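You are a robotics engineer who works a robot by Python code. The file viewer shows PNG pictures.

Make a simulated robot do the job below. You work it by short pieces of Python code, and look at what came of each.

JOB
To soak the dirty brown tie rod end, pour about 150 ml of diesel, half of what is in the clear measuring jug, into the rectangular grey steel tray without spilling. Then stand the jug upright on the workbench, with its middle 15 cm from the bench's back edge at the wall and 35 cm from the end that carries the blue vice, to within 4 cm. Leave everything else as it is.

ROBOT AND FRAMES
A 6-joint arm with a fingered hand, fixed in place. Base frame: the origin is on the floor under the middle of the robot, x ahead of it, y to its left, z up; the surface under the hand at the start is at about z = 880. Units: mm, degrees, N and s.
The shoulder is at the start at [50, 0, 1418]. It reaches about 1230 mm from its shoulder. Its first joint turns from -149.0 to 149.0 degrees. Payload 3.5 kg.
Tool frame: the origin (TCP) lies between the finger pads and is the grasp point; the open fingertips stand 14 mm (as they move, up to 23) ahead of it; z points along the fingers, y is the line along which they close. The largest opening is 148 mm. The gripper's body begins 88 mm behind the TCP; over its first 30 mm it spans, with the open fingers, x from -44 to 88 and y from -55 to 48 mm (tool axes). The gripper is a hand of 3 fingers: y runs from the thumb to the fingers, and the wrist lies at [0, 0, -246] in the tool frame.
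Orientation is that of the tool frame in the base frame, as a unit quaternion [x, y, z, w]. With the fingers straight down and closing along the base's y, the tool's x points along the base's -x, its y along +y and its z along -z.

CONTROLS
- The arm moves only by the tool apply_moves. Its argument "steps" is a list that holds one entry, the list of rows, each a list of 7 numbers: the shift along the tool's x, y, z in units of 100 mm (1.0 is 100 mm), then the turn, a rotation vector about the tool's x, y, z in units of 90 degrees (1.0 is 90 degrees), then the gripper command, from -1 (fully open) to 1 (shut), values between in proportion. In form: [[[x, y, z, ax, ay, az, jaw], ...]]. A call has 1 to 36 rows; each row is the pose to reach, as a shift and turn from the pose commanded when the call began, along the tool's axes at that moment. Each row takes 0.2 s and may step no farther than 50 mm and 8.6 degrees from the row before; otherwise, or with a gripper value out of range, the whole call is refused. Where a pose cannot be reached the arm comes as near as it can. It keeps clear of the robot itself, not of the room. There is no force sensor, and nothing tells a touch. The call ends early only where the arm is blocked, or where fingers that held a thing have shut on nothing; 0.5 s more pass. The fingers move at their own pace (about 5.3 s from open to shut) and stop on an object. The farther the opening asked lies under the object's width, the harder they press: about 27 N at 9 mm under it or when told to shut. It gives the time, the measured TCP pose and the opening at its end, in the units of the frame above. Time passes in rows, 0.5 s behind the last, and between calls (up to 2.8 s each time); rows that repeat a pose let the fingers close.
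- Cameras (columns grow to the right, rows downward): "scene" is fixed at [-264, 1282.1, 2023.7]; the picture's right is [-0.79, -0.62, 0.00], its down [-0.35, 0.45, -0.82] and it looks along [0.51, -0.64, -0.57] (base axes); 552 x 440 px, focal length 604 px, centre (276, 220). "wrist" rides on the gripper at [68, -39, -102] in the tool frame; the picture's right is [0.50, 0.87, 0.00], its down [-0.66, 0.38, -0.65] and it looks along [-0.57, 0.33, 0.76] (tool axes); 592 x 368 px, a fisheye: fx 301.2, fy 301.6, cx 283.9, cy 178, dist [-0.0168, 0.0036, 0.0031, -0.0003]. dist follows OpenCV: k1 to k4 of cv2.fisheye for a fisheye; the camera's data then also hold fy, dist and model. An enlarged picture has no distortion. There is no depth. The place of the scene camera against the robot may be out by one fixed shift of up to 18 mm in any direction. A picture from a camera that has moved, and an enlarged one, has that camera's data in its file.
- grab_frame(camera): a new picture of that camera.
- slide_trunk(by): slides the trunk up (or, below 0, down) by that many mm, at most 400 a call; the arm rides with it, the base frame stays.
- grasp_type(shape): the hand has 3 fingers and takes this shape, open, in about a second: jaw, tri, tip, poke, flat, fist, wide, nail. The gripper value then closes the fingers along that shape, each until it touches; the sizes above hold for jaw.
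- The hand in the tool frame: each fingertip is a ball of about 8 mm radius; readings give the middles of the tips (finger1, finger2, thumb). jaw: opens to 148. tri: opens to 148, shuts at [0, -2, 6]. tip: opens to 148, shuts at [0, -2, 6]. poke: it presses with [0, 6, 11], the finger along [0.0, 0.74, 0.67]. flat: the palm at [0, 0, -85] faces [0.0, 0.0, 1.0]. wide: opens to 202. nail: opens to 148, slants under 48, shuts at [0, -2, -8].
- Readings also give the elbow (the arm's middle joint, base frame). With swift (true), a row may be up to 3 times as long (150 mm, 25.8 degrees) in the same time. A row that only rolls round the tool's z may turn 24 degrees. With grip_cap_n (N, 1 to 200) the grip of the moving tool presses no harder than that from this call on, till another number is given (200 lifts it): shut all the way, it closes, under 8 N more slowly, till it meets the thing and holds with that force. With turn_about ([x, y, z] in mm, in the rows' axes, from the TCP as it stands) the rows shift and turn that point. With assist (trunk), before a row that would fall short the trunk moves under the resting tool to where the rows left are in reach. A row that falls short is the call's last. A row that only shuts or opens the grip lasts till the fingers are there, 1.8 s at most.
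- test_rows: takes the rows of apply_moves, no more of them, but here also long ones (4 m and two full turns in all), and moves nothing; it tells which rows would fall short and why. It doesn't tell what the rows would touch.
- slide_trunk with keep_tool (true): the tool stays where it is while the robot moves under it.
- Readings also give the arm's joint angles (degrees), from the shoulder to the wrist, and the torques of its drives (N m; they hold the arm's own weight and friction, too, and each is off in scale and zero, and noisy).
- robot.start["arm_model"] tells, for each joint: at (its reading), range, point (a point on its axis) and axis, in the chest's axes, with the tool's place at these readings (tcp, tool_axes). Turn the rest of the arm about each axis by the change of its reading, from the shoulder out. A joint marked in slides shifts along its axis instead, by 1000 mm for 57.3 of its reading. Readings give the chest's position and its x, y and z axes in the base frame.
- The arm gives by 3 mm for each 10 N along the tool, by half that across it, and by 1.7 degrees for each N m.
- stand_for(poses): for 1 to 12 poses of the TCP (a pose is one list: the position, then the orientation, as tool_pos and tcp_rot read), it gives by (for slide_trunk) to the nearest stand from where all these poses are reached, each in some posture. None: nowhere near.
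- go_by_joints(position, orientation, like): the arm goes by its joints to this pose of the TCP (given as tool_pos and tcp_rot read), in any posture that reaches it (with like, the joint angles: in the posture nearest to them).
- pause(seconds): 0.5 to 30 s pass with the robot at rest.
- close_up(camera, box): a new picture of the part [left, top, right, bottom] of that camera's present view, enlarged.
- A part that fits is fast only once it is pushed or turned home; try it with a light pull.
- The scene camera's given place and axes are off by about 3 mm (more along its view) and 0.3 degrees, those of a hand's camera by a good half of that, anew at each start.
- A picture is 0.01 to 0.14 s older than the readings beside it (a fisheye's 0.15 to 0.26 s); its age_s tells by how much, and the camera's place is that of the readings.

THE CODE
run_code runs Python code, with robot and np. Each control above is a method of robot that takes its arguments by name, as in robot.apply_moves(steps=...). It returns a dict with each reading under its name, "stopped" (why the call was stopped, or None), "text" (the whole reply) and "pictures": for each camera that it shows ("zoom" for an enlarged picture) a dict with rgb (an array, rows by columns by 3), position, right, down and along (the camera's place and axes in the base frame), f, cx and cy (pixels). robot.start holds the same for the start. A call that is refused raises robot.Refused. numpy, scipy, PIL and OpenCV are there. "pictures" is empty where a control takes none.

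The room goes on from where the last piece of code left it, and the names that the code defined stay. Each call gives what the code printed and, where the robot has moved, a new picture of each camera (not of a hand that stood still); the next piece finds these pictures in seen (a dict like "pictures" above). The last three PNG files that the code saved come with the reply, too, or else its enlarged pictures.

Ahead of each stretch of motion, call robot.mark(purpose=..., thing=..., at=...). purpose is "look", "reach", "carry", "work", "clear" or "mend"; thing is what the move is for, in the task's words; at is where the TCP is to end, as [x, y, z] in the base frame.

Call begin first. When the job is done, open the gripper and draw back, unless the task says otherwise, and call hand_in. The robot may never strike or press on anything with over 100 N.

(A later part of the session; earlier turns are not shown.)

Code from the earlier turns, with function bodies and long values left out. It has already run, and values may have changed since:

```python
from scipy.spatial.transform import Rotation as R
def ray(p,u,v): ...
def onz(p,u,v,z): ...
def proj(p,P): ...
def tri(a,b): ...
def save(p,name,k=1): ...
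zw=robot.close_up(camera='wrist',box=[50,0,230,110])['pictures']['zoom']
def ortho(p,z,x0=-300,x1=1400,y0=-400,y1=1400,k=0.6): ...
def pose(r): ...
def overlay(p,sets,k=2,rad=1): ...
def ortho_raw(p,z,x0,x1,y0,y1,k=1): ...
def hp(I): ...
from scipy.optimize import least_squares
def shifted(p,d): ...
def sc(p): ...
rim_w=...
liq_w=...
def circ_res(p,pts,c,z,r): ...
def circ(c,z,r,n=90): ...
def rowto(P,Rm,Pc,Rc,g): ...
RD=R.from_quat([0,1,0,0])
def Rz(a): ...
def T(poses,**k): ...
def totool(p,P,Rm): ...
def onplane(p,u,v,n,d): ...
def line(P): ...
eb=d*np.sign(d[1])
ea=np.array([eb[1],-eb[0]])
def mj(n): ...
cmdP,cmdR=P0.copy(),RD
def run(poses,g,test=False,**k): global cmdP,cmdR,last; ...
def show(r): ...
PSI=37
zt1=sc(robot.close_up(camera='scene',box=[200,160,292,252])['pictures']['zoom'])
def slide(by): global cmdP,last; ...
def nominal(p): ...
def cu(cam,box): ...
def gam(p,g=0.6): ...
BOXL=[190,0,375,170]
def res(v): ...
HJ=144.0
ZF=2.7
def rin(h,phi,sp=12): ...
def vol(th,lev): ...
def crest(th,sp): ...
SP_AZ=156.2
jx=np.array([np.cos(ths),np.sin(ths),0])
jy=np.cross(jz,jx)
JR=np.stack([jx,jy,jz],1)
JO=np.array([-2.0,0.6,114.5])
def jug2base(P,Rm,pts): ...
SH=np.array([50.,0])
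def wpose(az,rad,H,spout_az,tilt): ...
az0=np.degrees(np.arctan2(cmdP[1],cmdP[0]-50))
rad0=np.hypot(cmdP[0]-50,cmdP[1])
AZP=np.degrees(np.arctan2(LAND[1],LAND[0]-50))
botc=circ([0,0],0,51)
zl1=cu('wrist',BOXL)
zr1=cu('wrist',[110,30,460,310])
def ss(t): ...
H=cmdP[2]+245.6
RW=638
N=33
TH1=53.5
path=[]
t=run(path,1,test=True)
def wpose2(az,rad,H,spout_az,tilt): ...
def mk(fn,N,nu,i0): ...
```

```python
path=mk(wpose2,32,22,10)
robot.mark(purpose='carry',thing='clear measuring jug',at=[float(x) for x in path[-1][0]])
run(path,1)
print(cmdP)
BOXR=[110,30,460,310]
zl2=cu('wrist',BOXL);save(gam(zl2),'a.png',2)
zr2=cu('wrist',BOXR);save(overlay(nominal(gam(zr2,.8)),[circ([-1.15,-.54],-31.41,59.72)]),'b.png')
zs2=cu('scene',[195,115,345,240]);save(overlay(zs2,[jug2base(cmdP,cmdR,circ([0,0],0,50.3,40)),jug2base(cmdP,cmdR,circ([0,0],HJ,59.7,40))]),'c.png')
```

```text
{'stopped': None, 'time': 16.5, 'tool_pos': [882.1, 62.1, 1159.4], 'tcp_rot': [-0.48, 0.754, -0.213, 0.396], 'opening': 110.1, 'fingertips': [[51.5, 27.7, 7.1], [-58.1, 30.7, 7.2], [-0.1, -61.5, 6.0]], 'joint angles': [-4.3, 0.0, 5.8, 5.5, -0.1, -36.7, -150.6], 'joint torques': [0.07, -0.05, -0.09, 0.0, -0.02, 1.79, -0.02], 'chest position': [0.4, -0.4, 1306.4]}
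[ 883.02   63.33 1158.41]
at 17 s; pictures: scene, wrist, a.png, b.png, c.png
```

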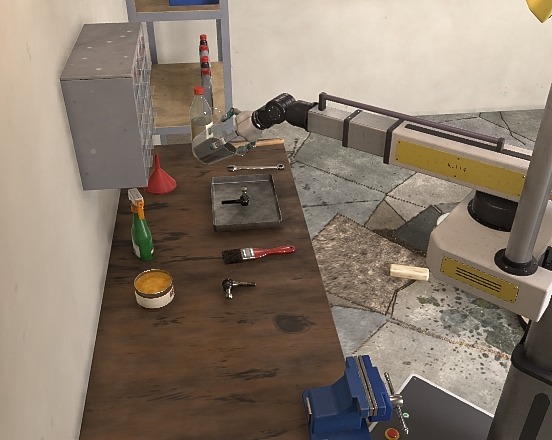

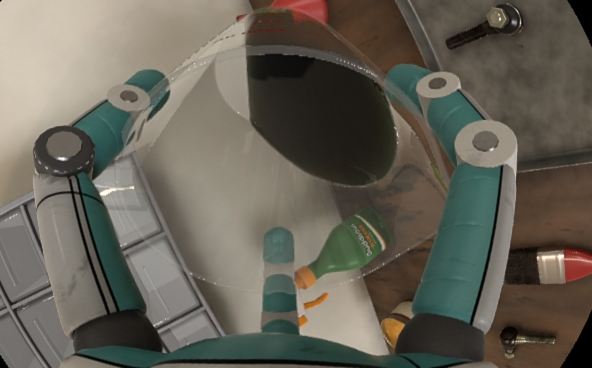

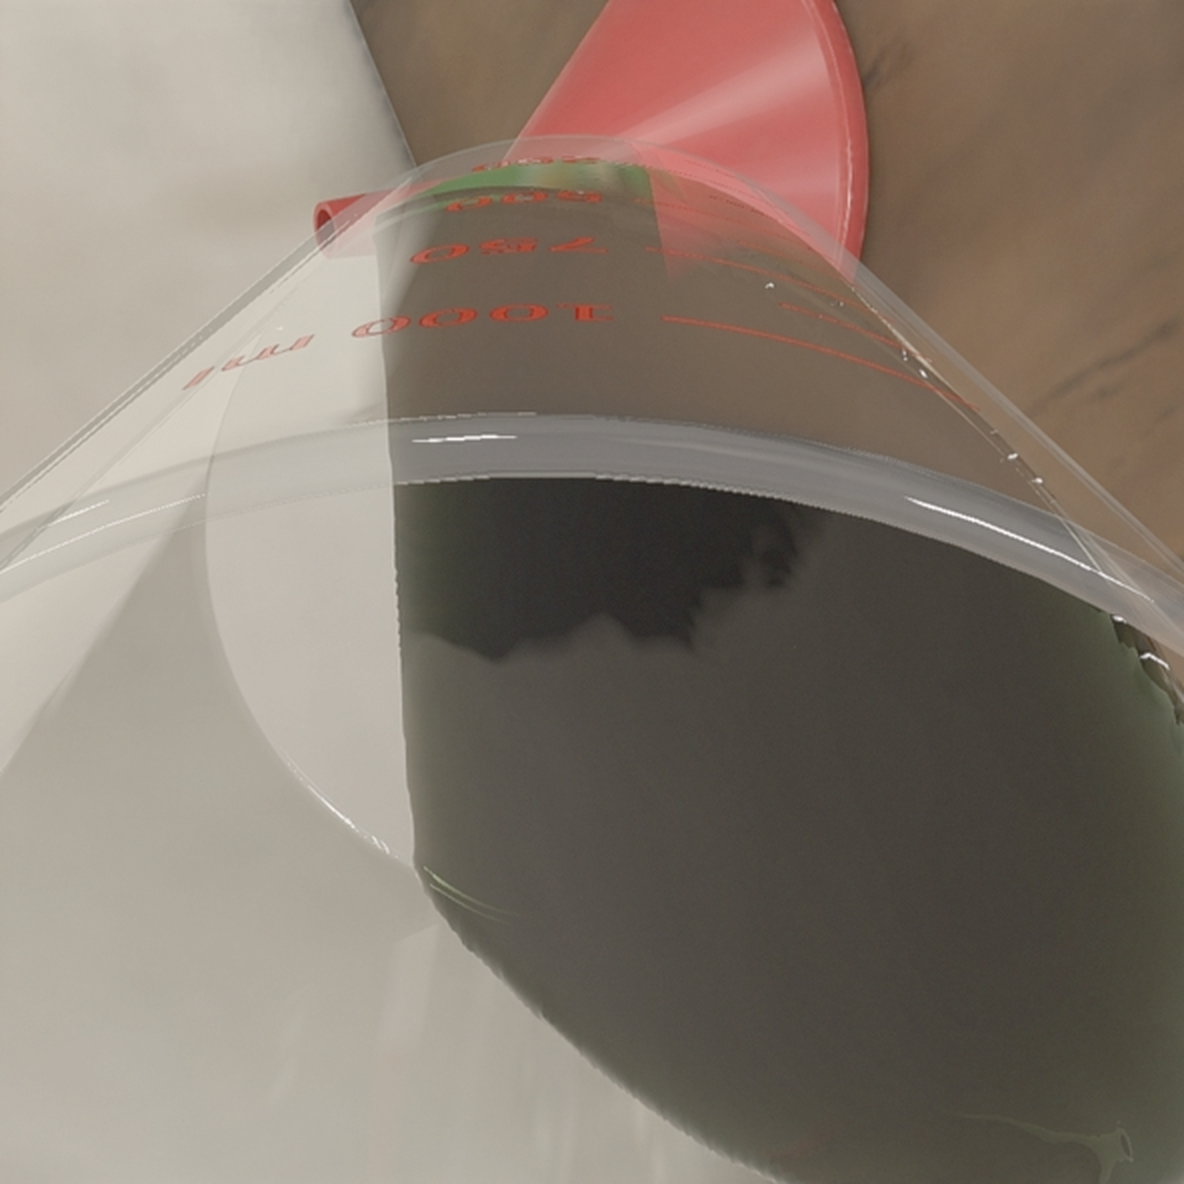

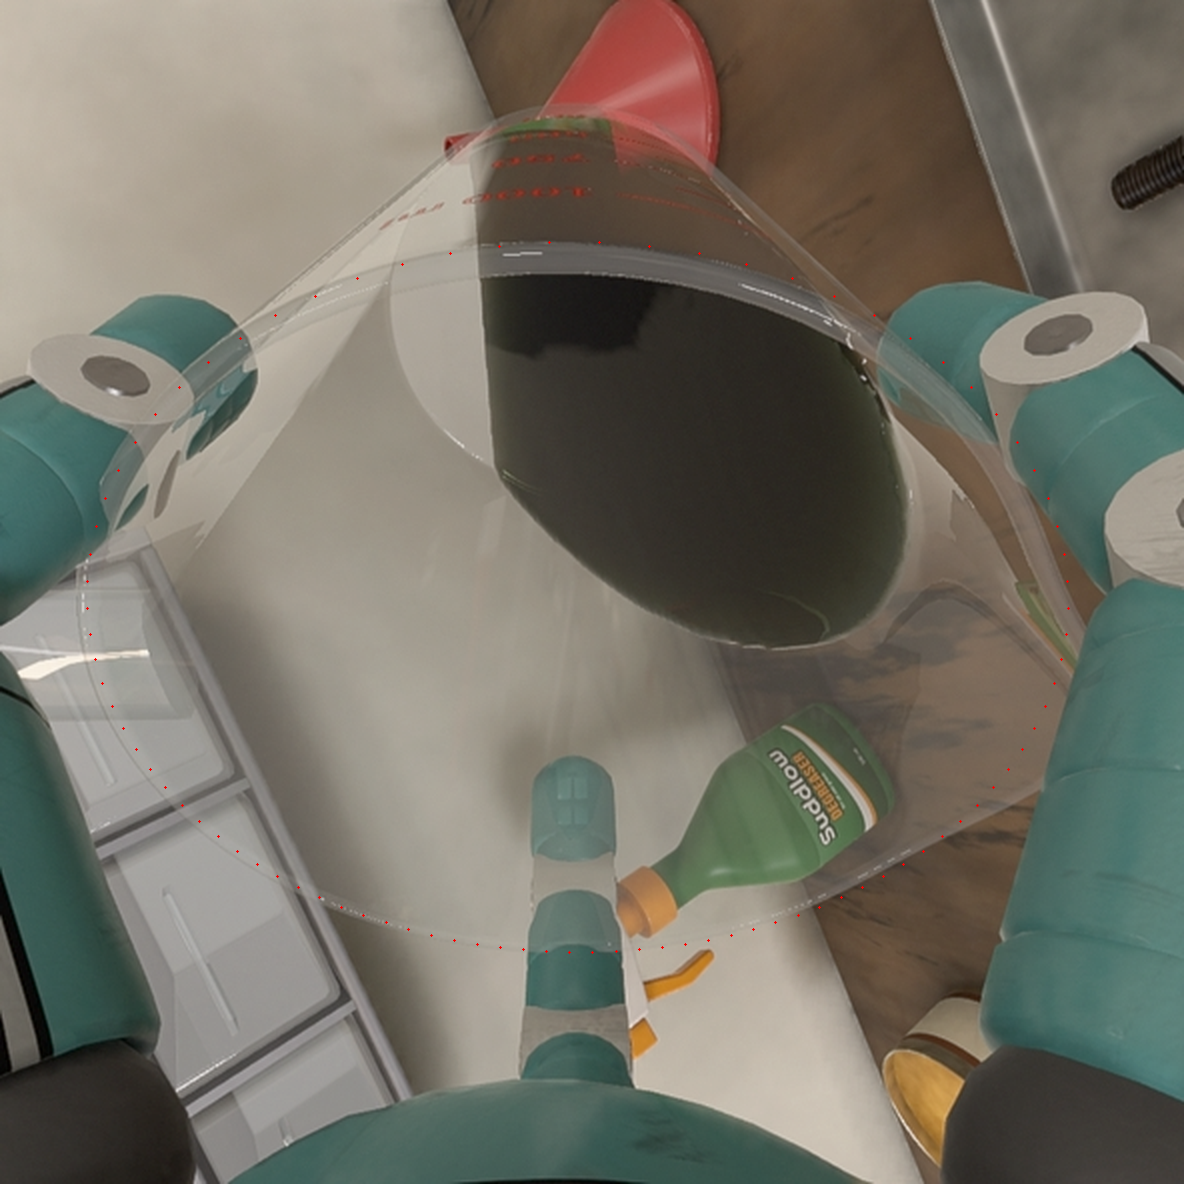

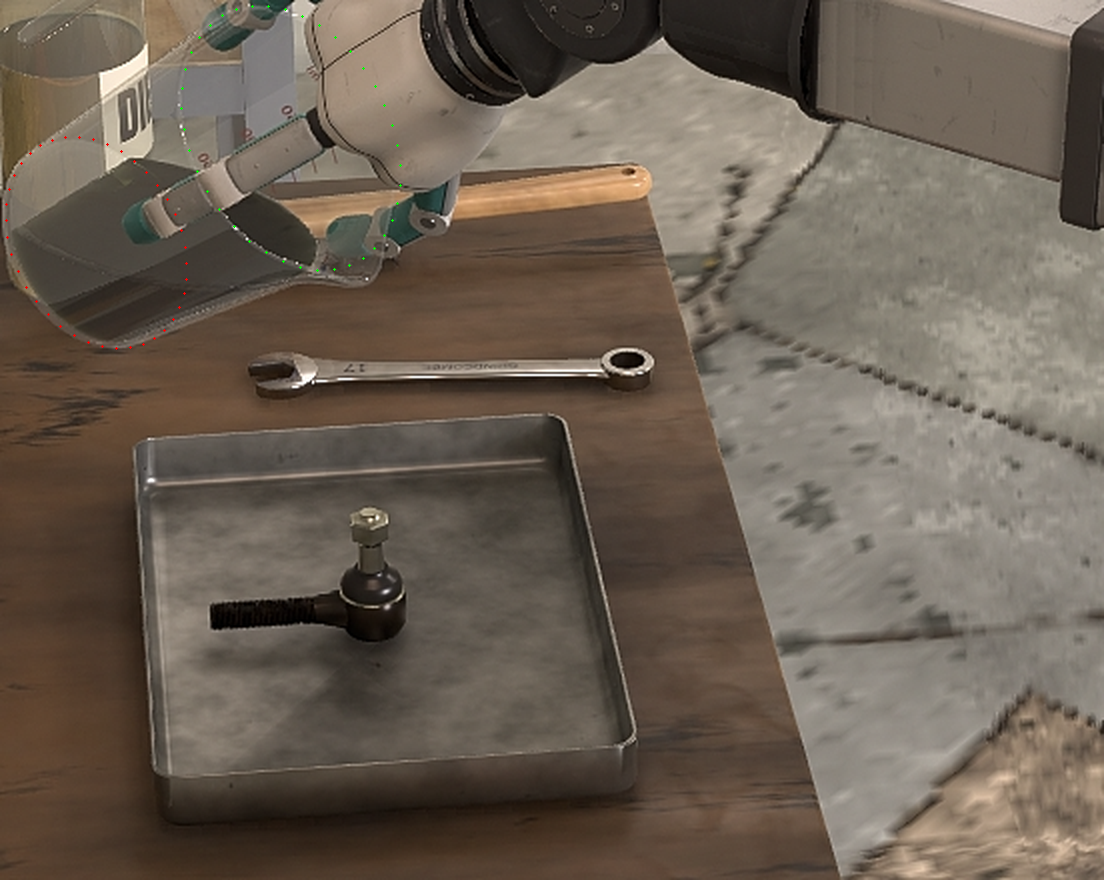

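```python
W4=seen['wrist']
print('nut',tri((W4,497,18),(zs2,370/2,514/2)))
for u,v in((930,0),(1025,290)):
    X=onz(zr2,u/2,v/2,919);print('back rim',X[:2]@ea,X[:2]@eb)
for u,v in((520,170),(590,163)):
    X=onz(W4,u,v,919);print('near rim',X[:2]@ea,X[:2]@eb)
def injug(p,O=None,Rj=None):
    O=JO if O is None else O;Rj=JR if Rj is None else Rj
    return totool(nominal(p),O,R.from_matrix(Rj))
# model as the hand camera sees it: rim centre from the rim fit
rim_r2=np.array([[78,610],[95,505],[160,403],[260,319],[410,262],[570,241],[740,265],[870,324],[100,715],[185,818],[300,890],[440,939],[560,951],[680,942]])/2
g=least_squares(lambda v:circ_res(nominal(zr2),rim_r2,v[:2],v[2],59.72),[0,0,-30]);print('rim',g.x,np.abs(g.fun).max())
flo2=np.array([[205,530],[212,450],[235,375],[210,610],[235,690],[290,770],[350,825],[410,862]])/2
zf=g.x[2]+HJ-ZF-1.0
g2=least_squares(lambda v:circ_res(nominal(zl2),flo2,v[:2],zf,47.7),[0,0]);print('floor',g2.x,zf,g2.fun)
edge=np.array([[380,290],[396,500],[400,620],[405,740],[413,830]])/2
Xe=np.array([onz(nominal(zl2),u,v,zf) for u,v in edge])-[*g2.x,zf];print(Xe@jx,Xe@jy)
th=53.3;t=np.radians(th)
for xb in (-20,-21,-22,-23,-24,-25): print(xb,vol(th,ZF*np.cos(t)-xb*np.sin(t)))
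```

```text
nut (array([878.17,  -0.94, 945.93]), [array([-1.79,  0.22]), array([1.67, 0.49])])
back rim 718.5006821812416 -714.478461451739
back rim 720.2830213655886 -611.2463993611345
near rim 648.4938200016775 -482.08423424115375
near rim 569.1186042208204 -479.3927522087715
rim [ -2.04  -1.67 -31.24] 0.7985564213534957
floor [-2.66 -2.9 ] 109.06355571126178 [-0.35 -0.2  -0.04  0.2   0.57  0.12 -0.18 -0.3 ]
[-22.45 -22.22 -22.75 -23.19 -22.94] [ 34.36  10.6   -4.82 -21.84 -35.8 ]
-20 247.39218580972891
-21 255.86031165293238
-22 264.4676149460232
-23 273.2119305576475
-24 282.0938419138825
-25 291.1146125896008
at 17 s; pictures: none, as the robot has not moved
```

```python
def outline(th,lev,roll=0,n=120):
    t=np.radians(th);up=np.array([-np.sin(t)*np.cos(np.radians(roll)),np.sin(t)*np.sin(np.radians(roll)),np.cos(t)]);pts=[]
    hs=np.linspace(ZF,HJ,300)
    for ph in np.linspace(-np.pi,np.pi,n):
        r_=rin(hs,ph);P=np.stack([r_*np.cos(ph),r_*np.sin(ph),hs],1);d=P@up-lev
        k=np.where((d[:-1]<0)&(d[1:]>=0))[0]
        if len(k): k=k[0];pts.append(P[k]+(P[k+1]-P[k])*(-d[k])/(d[k+1]-d[k]))
    for y in np.linspace(-47,47,n//3):
        x=(lev-ZF*up[2]-y*up[1])/up[0]
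        if np.hypot(x,y)<47.7: pts.append([x,y,ZF])
    return np.array(pts)
from scipy.spatial import cKDTree
def fitliq(views,O,th0,lev0,fixth=False):
    def res(v):
        Pn=outline(th0 if fixth else v[0],v[1],v[2],900);r=[]
        for p,pts in views:
            uv=proj(injug(p,O),Pn);_,ii=cKDTree(uv).query(pts,k=2)
            a_,b_=uv[ii[:,0]],uv[ii[:,1]];d=b_-a_;d/=np.linalg.norm(d,axis=1)[:,None]+1e-9
            r+=list(np.abs(d[:,0]*(pts-a_)[:,1]-d[:,1]*(pts-a_)[:,0])/p['f']*180)
        return r
    f=least_squares(res,[th0,lev0,0.5],diff_step=1e-3,x_scale=1.0)
    th=th0 if fixth else f.x[0];print('tilt,lev,roll',f.x,'rms',np.sqrt(np.mean(f.fun**2)).round(2),'V',round(vol(th,f.x[1])));return f.x
O2=np.array([-2.1,-1.9,-31.24+HJ-1.0])
ol2=np.array([[484,300],[489,380],[493,450],[540,530],[600,579],[680,625],[770,648],[840,637],[885,598],[905,540],[903,470],[885,410]])/2
x1=fitliq([(zr2,ol2),(zl2,edge)],O2,53.3,21);x2=fitliq([(zr2,ol2),(zl2,edge)],O2,53.3,21,True)
save(overlay(injug(gam(zr2,.8),O2),[outline(*x1),circ([0,0],ZF,47.7),circ([0,0],0,50.3),circ([0,0],HJ,59.72)]),'a.png')
zn=cu('wrist',[480,0,592,220]);save(zn,'b.png',2)
```

```text
tilt,lev,roll [52.84 20.65  1.24] rms 0.36 V 276
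tilt,lev,roll [53.3  20.28  1.09] rms 0.62 V 276
at 17 s; pictures: a.png, b.png
```

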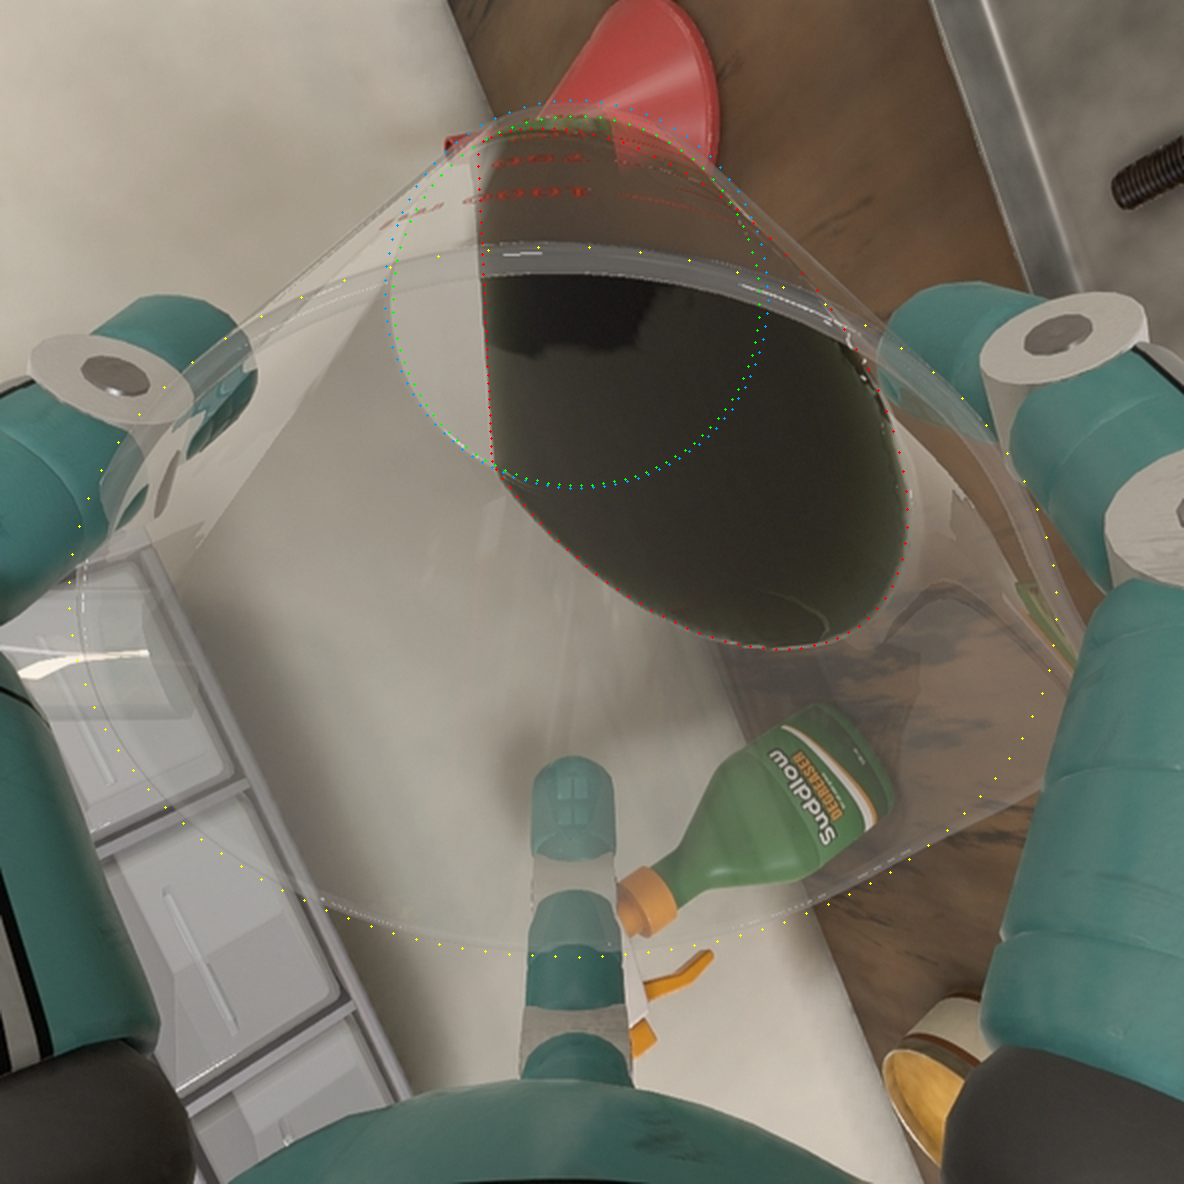

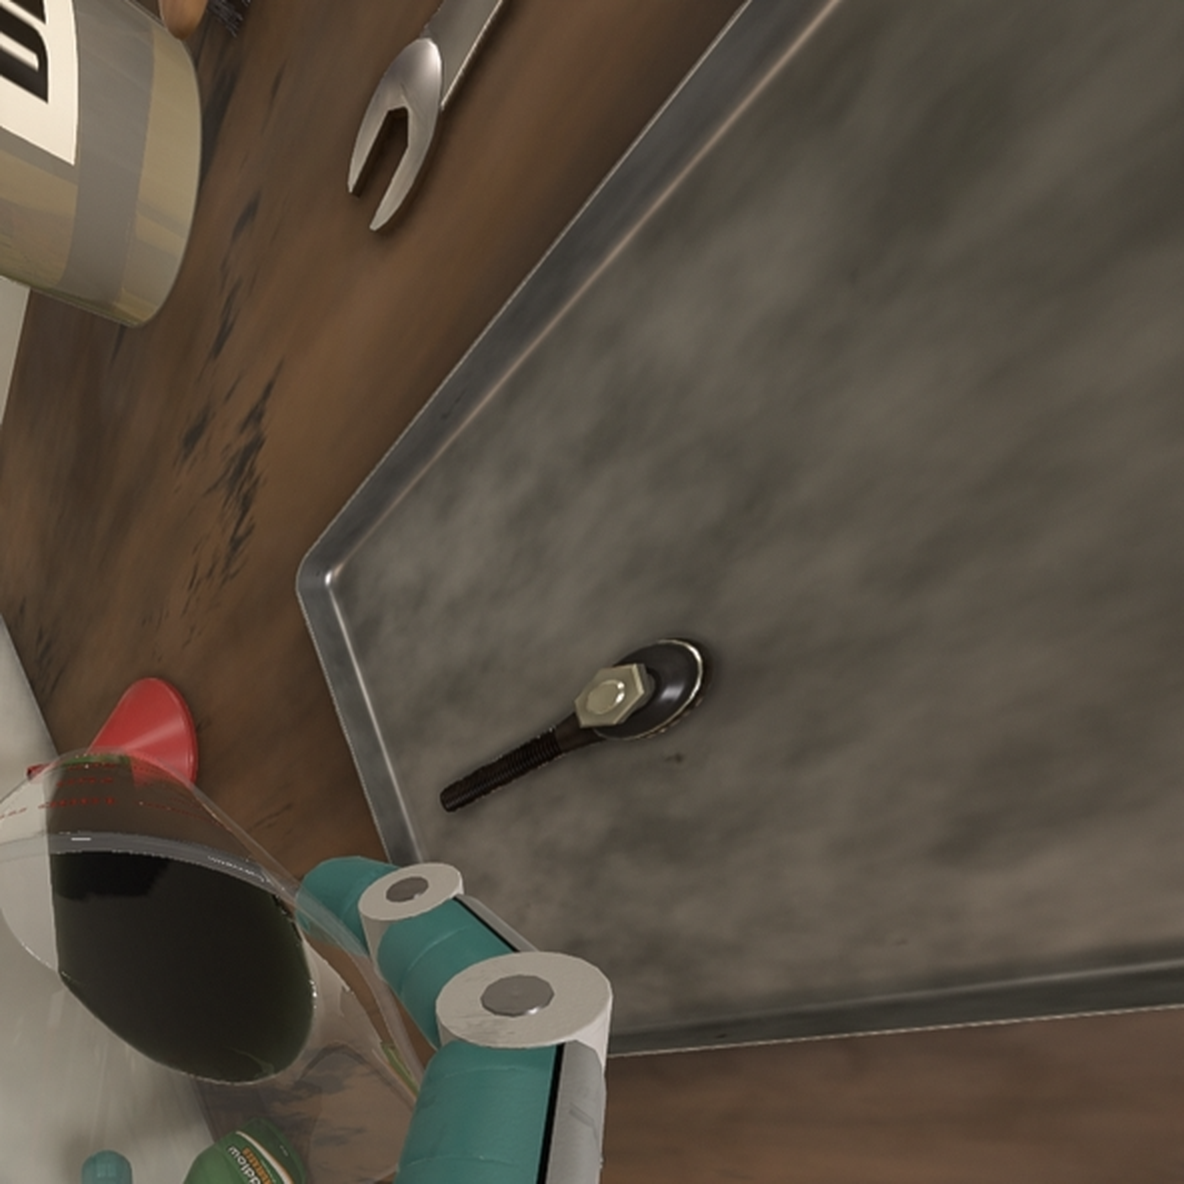

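```python
for z in (919,912,909,906):
    a_=[onz(zn,u/2,v/2,z)[:2] for u,v in((610,1056),(1183,1007),(746,0),(310,550),(298,600),(388,860))]
    TR=np.array([onz(zt1,u/2,v/2,z) for u,v in((240,628),(900,582),(799,130),(210,168))])[:,:2]
    print(z,'wrist near',a_[0]@eb,a_[1]@eb,'far',a_[2]@eb,a_[3]@eb,'back',a_[4]@ea,a_[5]@ea,'| scene',TR@ea,TR@eb)
X=tri((zn,605/2,693/2),(zs2,370/2,514/2));print(X,X[0][:2]@ea,X[0][:2]@eb)
for th in(53.5,58,62,66):
    P,Rm=wpose2(AZP,RW,1180,AZP+180,th);lip=jug2base(P,Rm,[71,0,HJ])[0];b_=jug2base(P,Rm,botc);lo=b_[b_[:,2].argmin()]
    print(th,lip,lip[:2]@ea,lip[:2]@eb,lo,lo[:2]@ea,lo[:2]@eb)
```

```text
919 wrist near -480.046852386512 -479.15494683533933 far -772.7460700689755 -773.2043463068728 back 719.1763085367804 719.2704277345574 | scene [727.64 510.35 507.95 726.23] [-461.74 -460.4  -755.64 -755.84]
912 wrist near -477.5244063813416 -476.6119500110175 far -776.9678456693917 -777.4366812676093 back 723.0833661729375 723.1796540158246 | scene [727.64 508.96 506.54 726.21] [-471.65 -470.31 -767.44 -767.64]
909 wrist near -476.44335809341146 -475.5220942291652 far -778.7771780695701 -779.2505391079249 back 724.7578194455762 724.8550367077962 | scene [727.64 508.36 505.94 726.21] [-475.91 -474.55 -772.5  -772.69]
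906 wrist near -475.36230980548123 -474.432238447313 far -780.5865104697485 -781.0643969482405 back 726.4322727182149 726.5304193997679 | scene [727.63 507.76 505.34 726.2 ] [-480.16 -478.8  -777.55 -777.75]
(array([880.05,  -2.06, 944.86]), [array([-1.95,  0.69]), array([0.97, 0.3 ])]) 615.450874276618 -629.0625318414437
53.5 [817.38  60.38 994.75] 616.0513184592194 -540.5903001644363 [944.67  70.06 925.17] 712.1794704334675 -624.5806066813801
58 [ 831.47   61.45 1005.66] 626.690809318031 -549.88637087903 [963.8   71.52 946.31] 726.6335088345588 -637.2095721902622
62 [ 843.24   62.35 1016.26] 635.5814977989762 -557.6544558294333 [979.38  72.7  966.31] 738.3982659269288 -647.4888247712361
66 [ 854.25   63.19 1027.66] 643.8936756820963 -564.9170771728005 [993.53  73.78 987.36] 749.0835994622596 -656.8249497298083
at 17 s; pictures: none, as the robot has not moved
```

```python
robot.mark(purpose='carry',thing='clear measuring jug',at=[float(x) for x in cmdP+[0,0,-127]])
slide(-127);H-=127
BOXS=[195,145,315,240]
zs3=cu('scene',BOXS);save(overlay(zs3,[jug2base(cmdP,cmdR,circ([0,0],0,50.3,40)),jug2base(cmdP,cmdR,circ([0,0],HJ,59.7,40)),[[831,61,881],[790,58,881]]]),'c.png')
zr3=cu('wrist',BOXR);save(overlay(injug(gam(zr3,.8),O2),[outline(*x1),circ([0,0],ZF,47.7)]),'a.png')
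```

```text
{'stopped': None, 'time': 19.2, 'tool_pos': [882.8, 62.7, 1033.0], 'tcp_rot': [-0.48, 0.753, -0.214, 0.396], 'opening': 110.2, 'fingertips': [[51.5, 27.7, 7.1], [-58.1, 30.7, 7.2], [-0.1, -61.5, 6.0]], 'joint angles': [-4.4, 0.0, 5.8, 5.5, -0.1, -36.5, -150.6], 'joint torques': [0.0, -0.01, 0.18, 0.07, -0.01, 1.75, -0.02], 'chest position': [0.7, 1.0, 1177.8]}
at 20 s; pictures: scene, wrist, c.png, a.png
```

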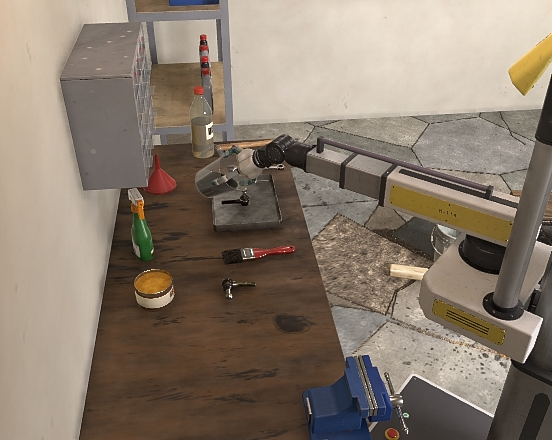

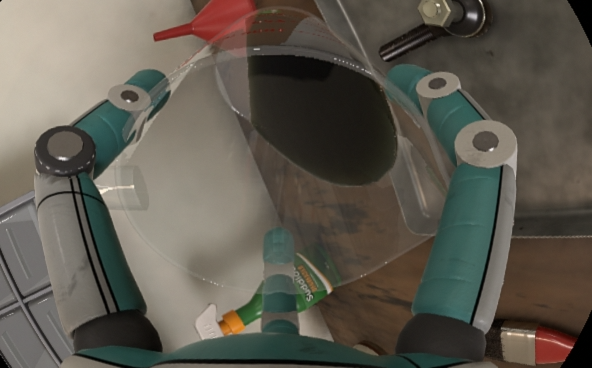

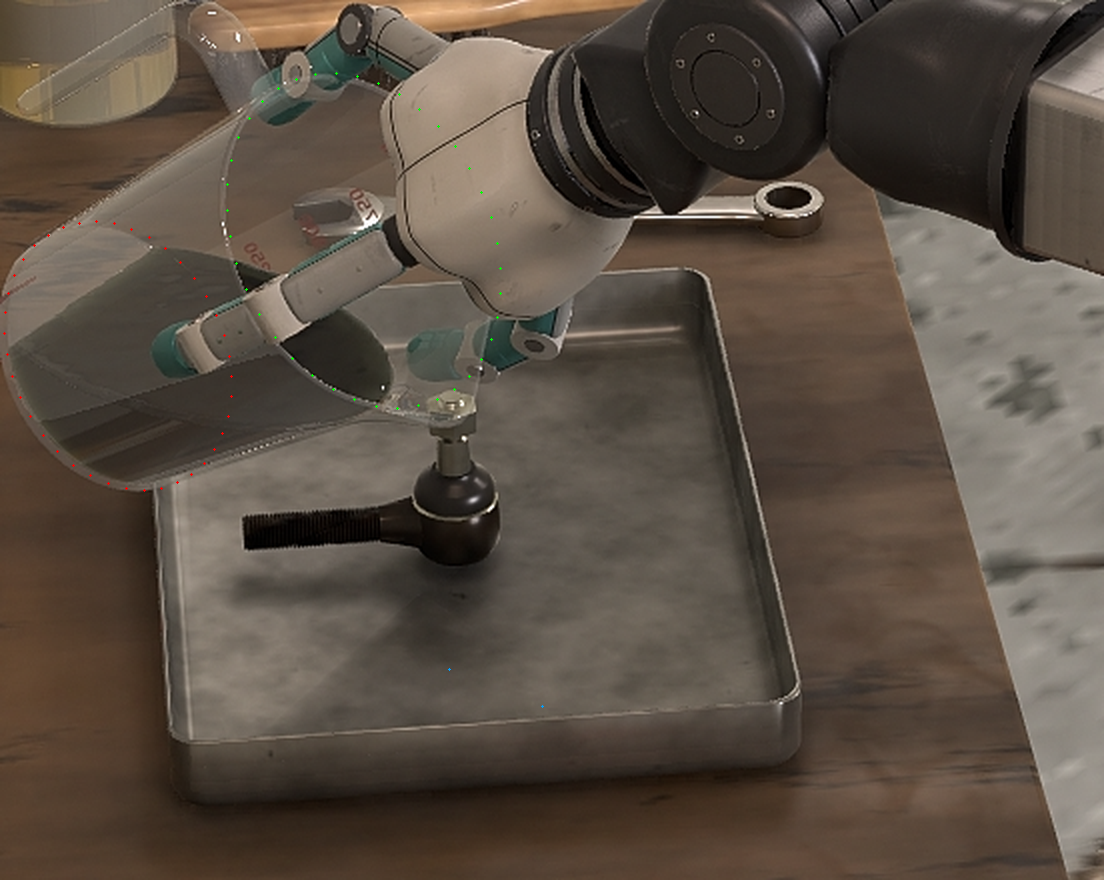

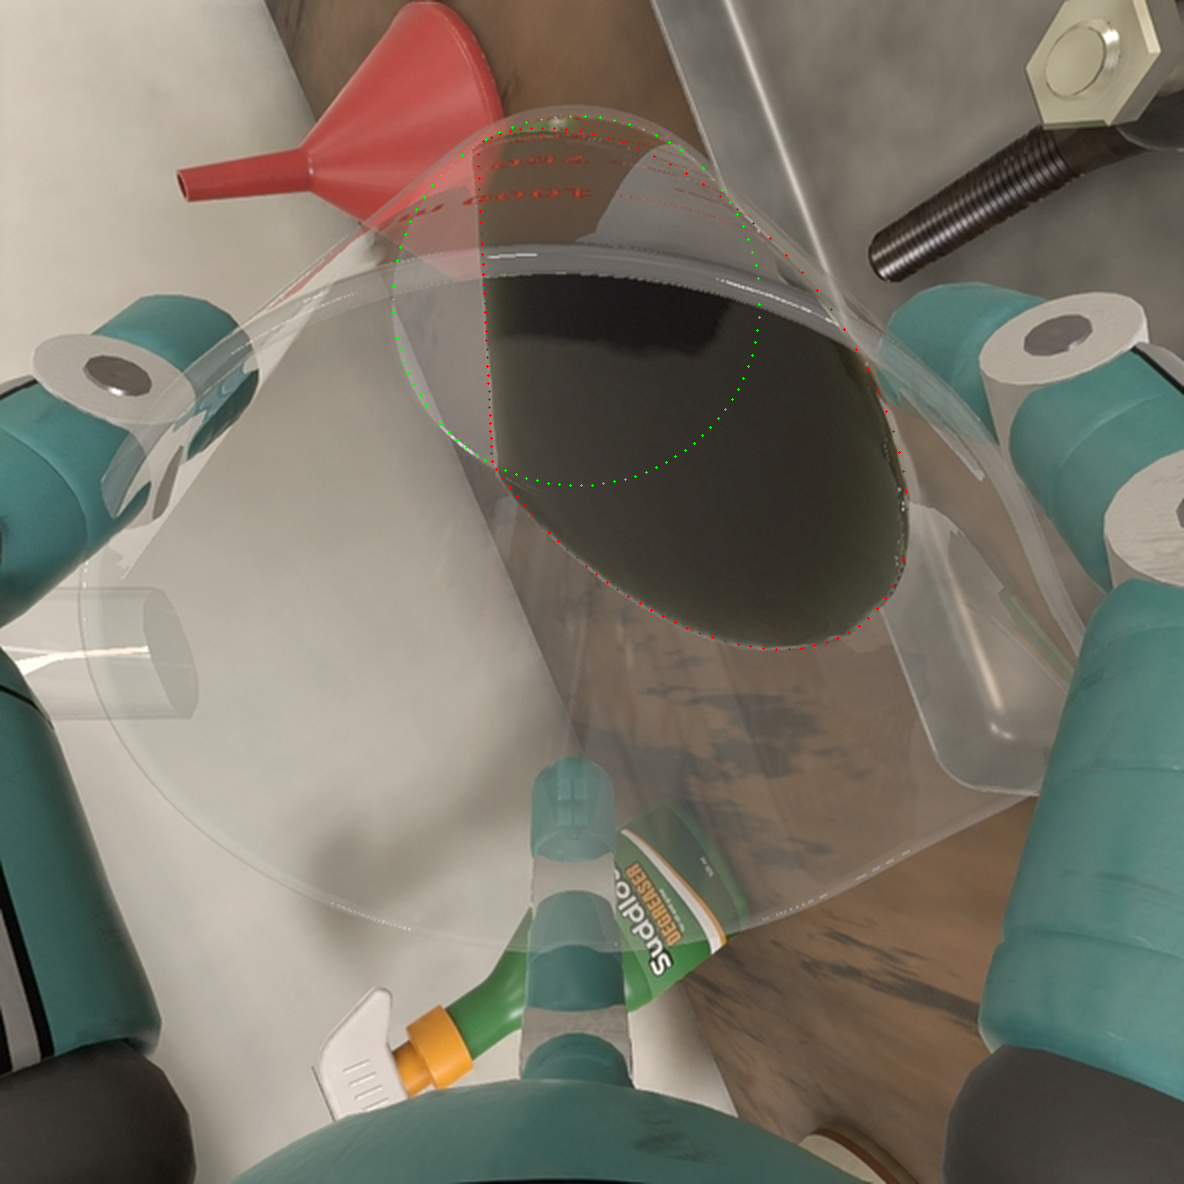

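```python
from scipy.optimize import brentq
f=least_squares(lambda v:circ_res(zw,rim_w,v[:2],v[2],59.72),[356,371,1025]);print('rim',f.x);cw=f.x[:2];zrw=f.x[2]
f=least_squares(lambda v:circ_res(zw,liq_w,v[:2],v[2],50.31),[356,371,925]);print('liq',f.x,zrw-f.x[2]);cl=f.x[:2];zlw=f.x[2]
def oncone(u,v):
    def F(z):
        c=cw+(cl-cw)*(zrw-z)/(zrw-zlw);return np.linalg.norm(onz(zw,u/2,v/2,z)[:2]-c)-(59.72-(zrw-z)*0.067)
    zz=np.arange(860,1030,1.);ff=np.array([F(z) for z in zz]);k=np.where((ff[:-1]>0)&(ff[1:]<=0))[0][0];return zrw-brentq(F,zz[k],zz[k+1])
for ml,pp in((1000,[(355,80),(422,28),(315,160)]),(750,[(455,115),(525,62),(433,155)]),(500,[(550,135),(610,93),(526,173)]),(375,[(615,126),(650,107)]),(250,[(640,150),(685,120),(610,188)])):
    d=[oncone(*p_) for p_ in pp];print(ml,np.round(d,1),[round(vol(0,HJ-x)) for x in d])
print('liq',vol(0,HJ-(zrw-zlw)))
```

```text
rim [ 353.85  372.41 1029.02]
liq [353.11 372.79 930.12] 98.8999895950302
1000 [23.4 22.9 23.6] [994, 999, 992]
750 [49.2 49.1 49.7] [750, 751, 745]
500 [76.5 77.  76.7] [508, 504, 506]
375 [91.5 92. ] [383, 378]
250 [106.7 106.9 106. ] [260, 258, 266]
liq 322.3688839889162
at 20 s; pictures: none, as the robot has not moved
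```

```python
def lipr(th):
    P,Rm=wpose2(AZP,600,0,AZP+180,th);return np.linalg.norm(jug2base(P,Rm,[71,0,HJ])[0][:2]-SH)-600
def pourpose(th):
    x=lipr(th)-lipr(59);sp=lambda x:4*np.log1p(np.exp(x/4))
    return wpose2(AZP,RW-(sp(x)-sp(lipr(TH1)-lipr(59))),H,AZP+180,th)
print(pourpose(TH1)[0],cmdP)
ths_=np.interp(np.arange(1,19),[0,1,2,5,17,18],[53.5,54.1,55.2,58,62.8,63])
path=[pourpose(t) for t in ths_]
t=run(path,1,test=True);print(t);assert t.startswith('every')
robot.mark(purpose='work',thing='pour diesel from the clear measuring jug into the grey steel tray',at=[float(x) for x in path[-1][0]])
run(path,1)
zr4=cu('wrist',BOXR);save(overlay(injug(gam(zr4,.8),O2),[circ([0,0],ZF,47.7)]),'a.png')
zs4=cu('scene',BOXS);save(zs4,'c.png',2)
```

```text
[ 883.02   63.33 1031.41] [ 883.02   63.33 1031.41]
every row is in reach
{'stopped': None, 'time': 23.8, 'tool_pos': [892.1, 64.2, 1066.2], 'tcp_rot': [-0.46, 0.719, -0.248, 0.458], 'opening': 110.4, 'fingertips': [[51.5, 28.3, 6.0], [-58.1, 30.7, 7.2], [-0.1, -61.5, 6.0]], 'joint angles': [-4.4, 0.0, 5.5, 5.1, -0.5, -27.2, -150.4], 'joint torques': [-0.1, -0.03, -0.02, -0.01, -0.04, 1.93, 0.0], 'chest position': [0.0, 0.3, 1178.2]}
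at 24 s; pictures: scene, wrist, a.png, c.png
```

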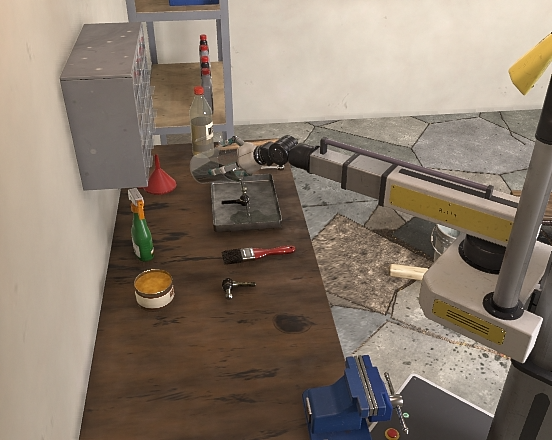

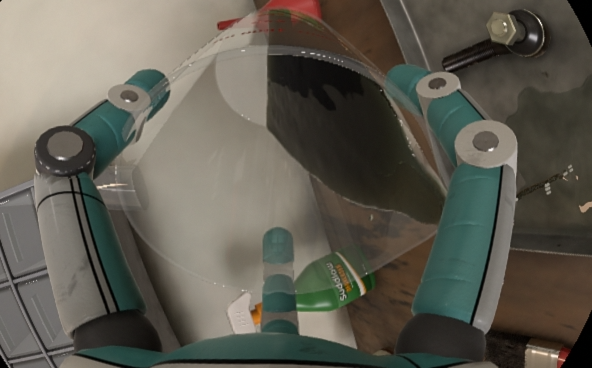

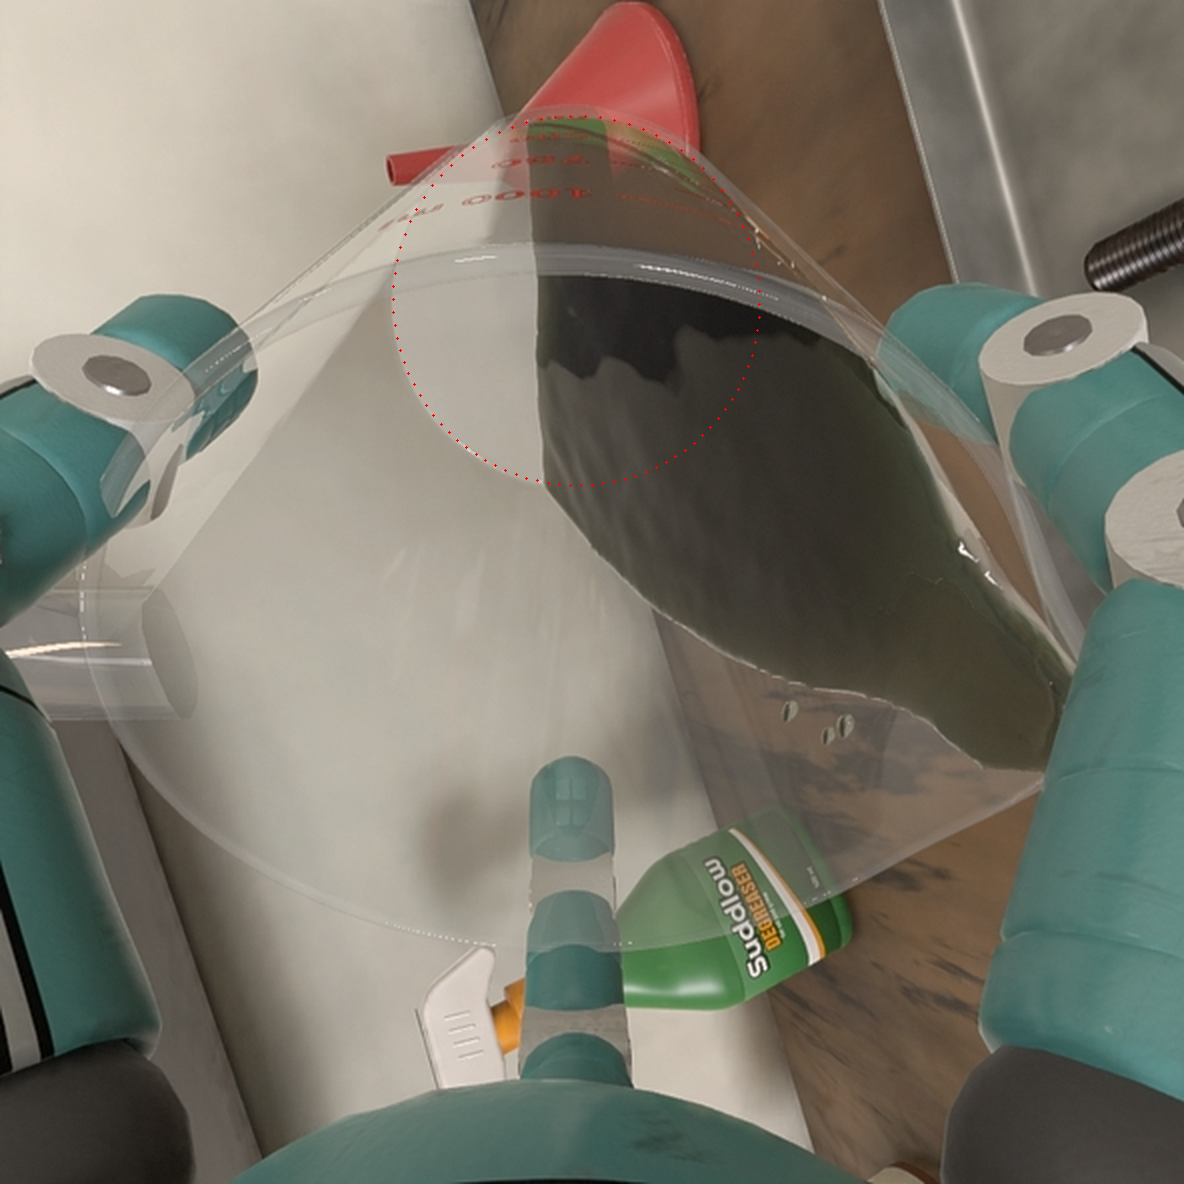

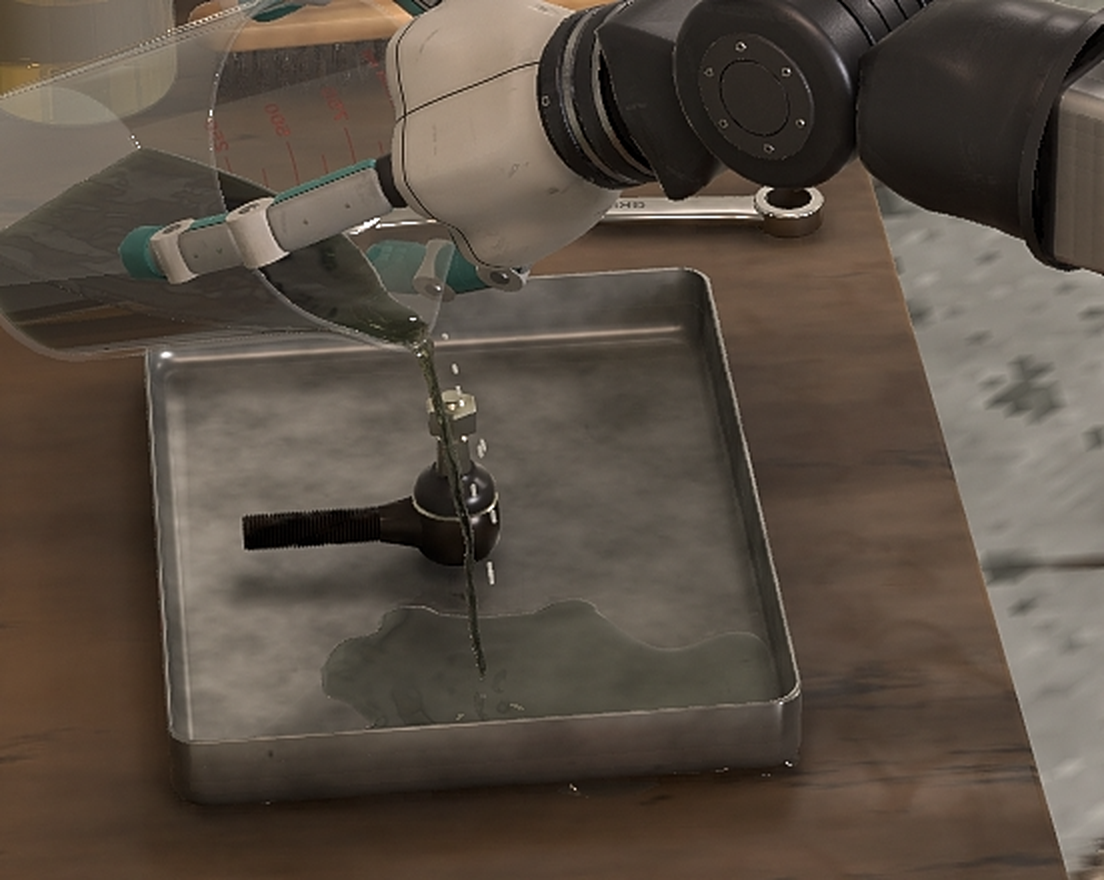

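```python
def edge_x(p,pts):
    X=np.array([onz(injug(p,O2),u,v,ZF) for u,v in pts]);return X[:,0]
ol4=np.array([[538,290],[536,350],[541,420],[545,480],[595,548],[650,602],[720,650],[790,681]])/2
print(edge_x(zr4,ol4[:4]))
x4=fitliq([(zr4,ol4)],O2,62.4,10,True)
r5=robot.close_up(camera='wrist',box=BOXR);zr5=r5['pictures']['zoom'];print(r5.get('time'))
save(overlay(injug(gam(zr5,.8),O2),[outline(*x4),circ([0,0],ZF,47.7)]),'a.png')
zs5=cu('scene',[205,175,297,248]);save(zs5,'c.png',2)
```

```text
[ -9.85 -10.79  -9.92  -9.17]
tilt,lev,roll [62.4   9.96 -1.42] rms 0.86 V 257
None
at 28 s; pictures: a.png, c.png
```

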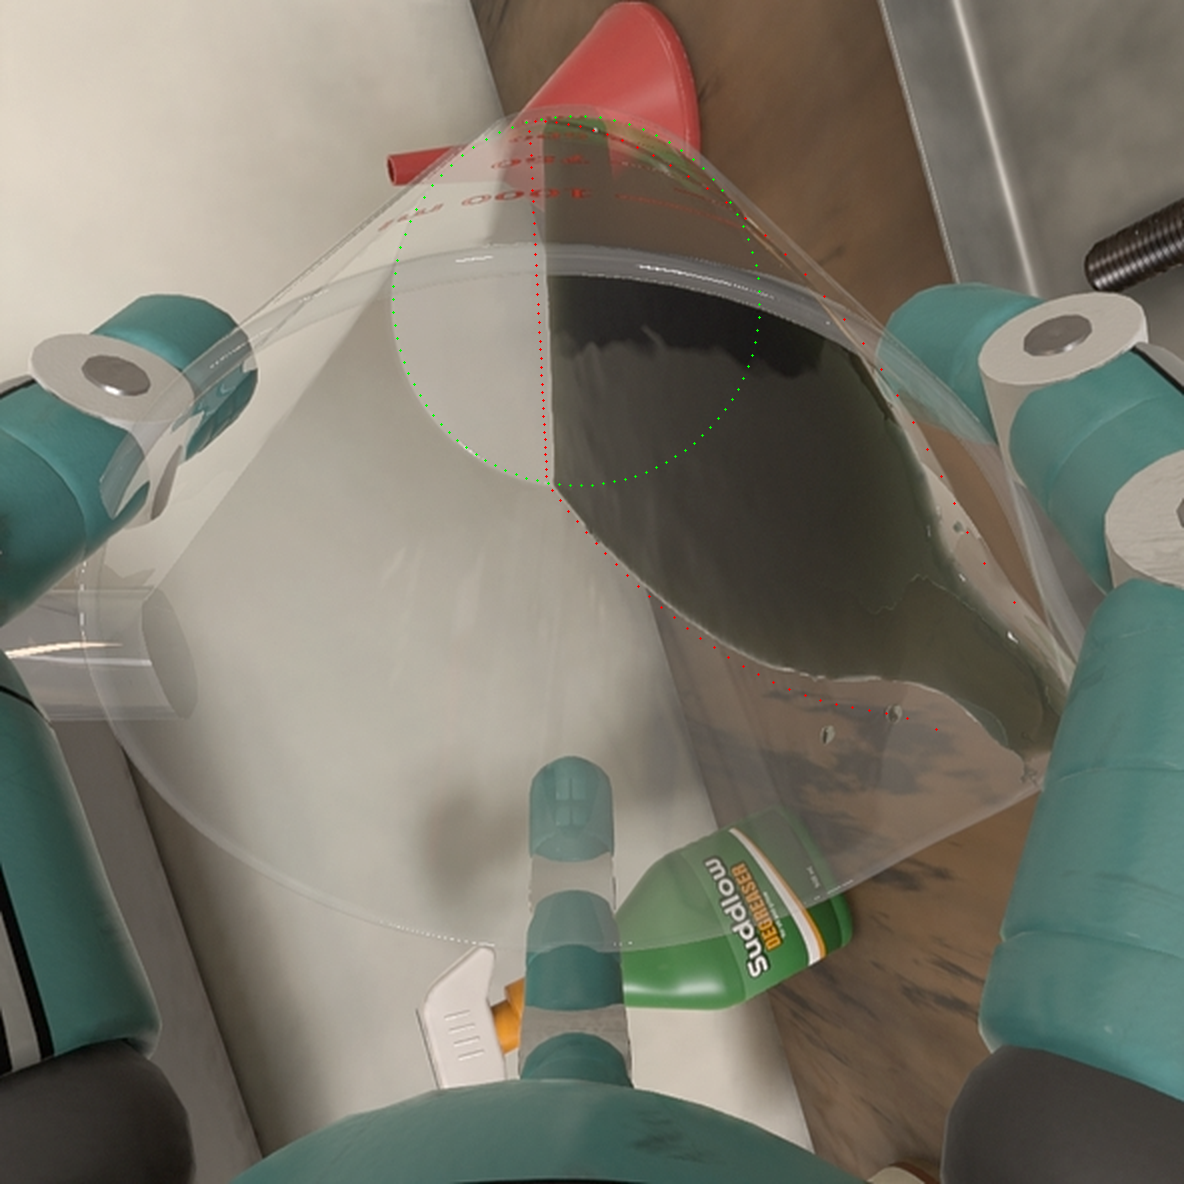

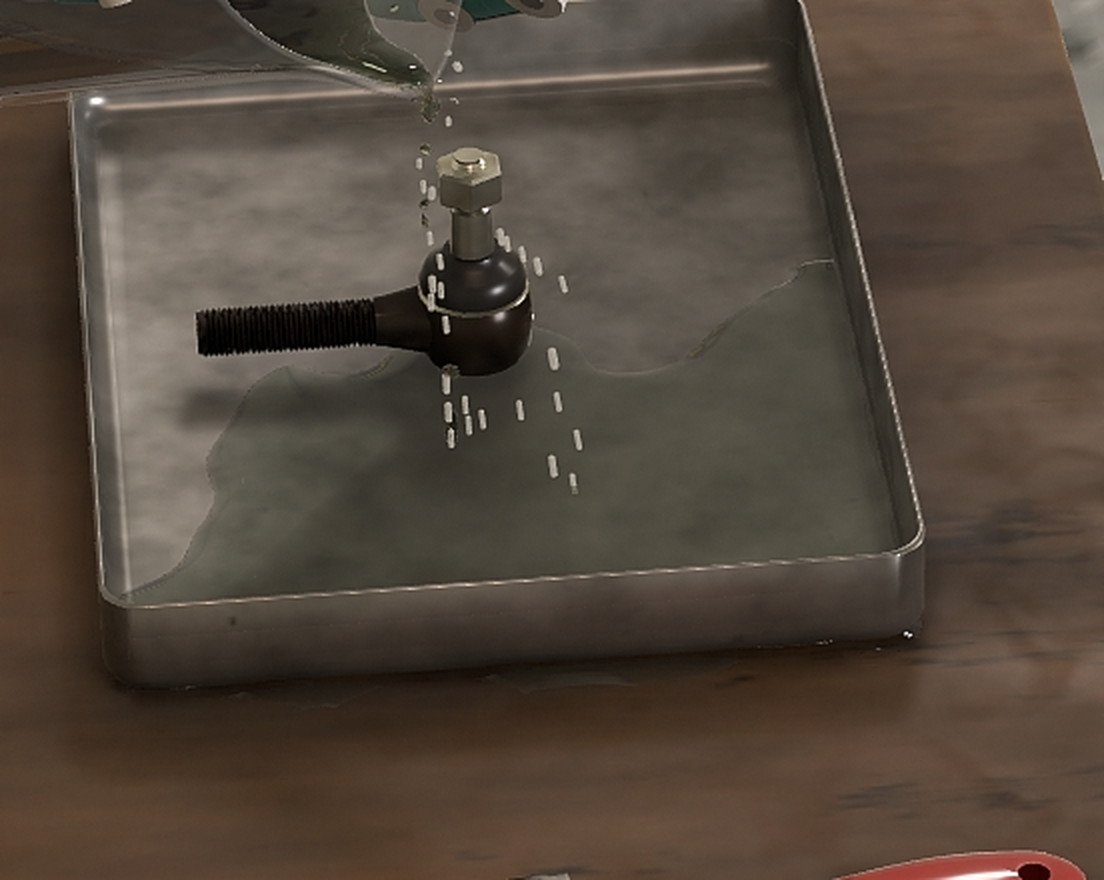

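```python
zs6=cu('scene',[200,160,292,252])
a_=gam(zt1,.55)['rgb'][280:400,90:480];b_=gam(zs6,.55)['rgb'][280:400,90:480]
save(np.vstack([a_,b_]),'a.png',3)
zr6=cu('wrist',BOXR);save(overlay(injug(gam(zr6,.8),O2),[circ([0,0],ZF,47.7)]),'b.png')
zn6=cu('wrist',[500,150,592,320]);save(gam(zn6,.6),'c.png',2)
```

```text
at 31 s; pictures: a.png, b.png, c.png
```

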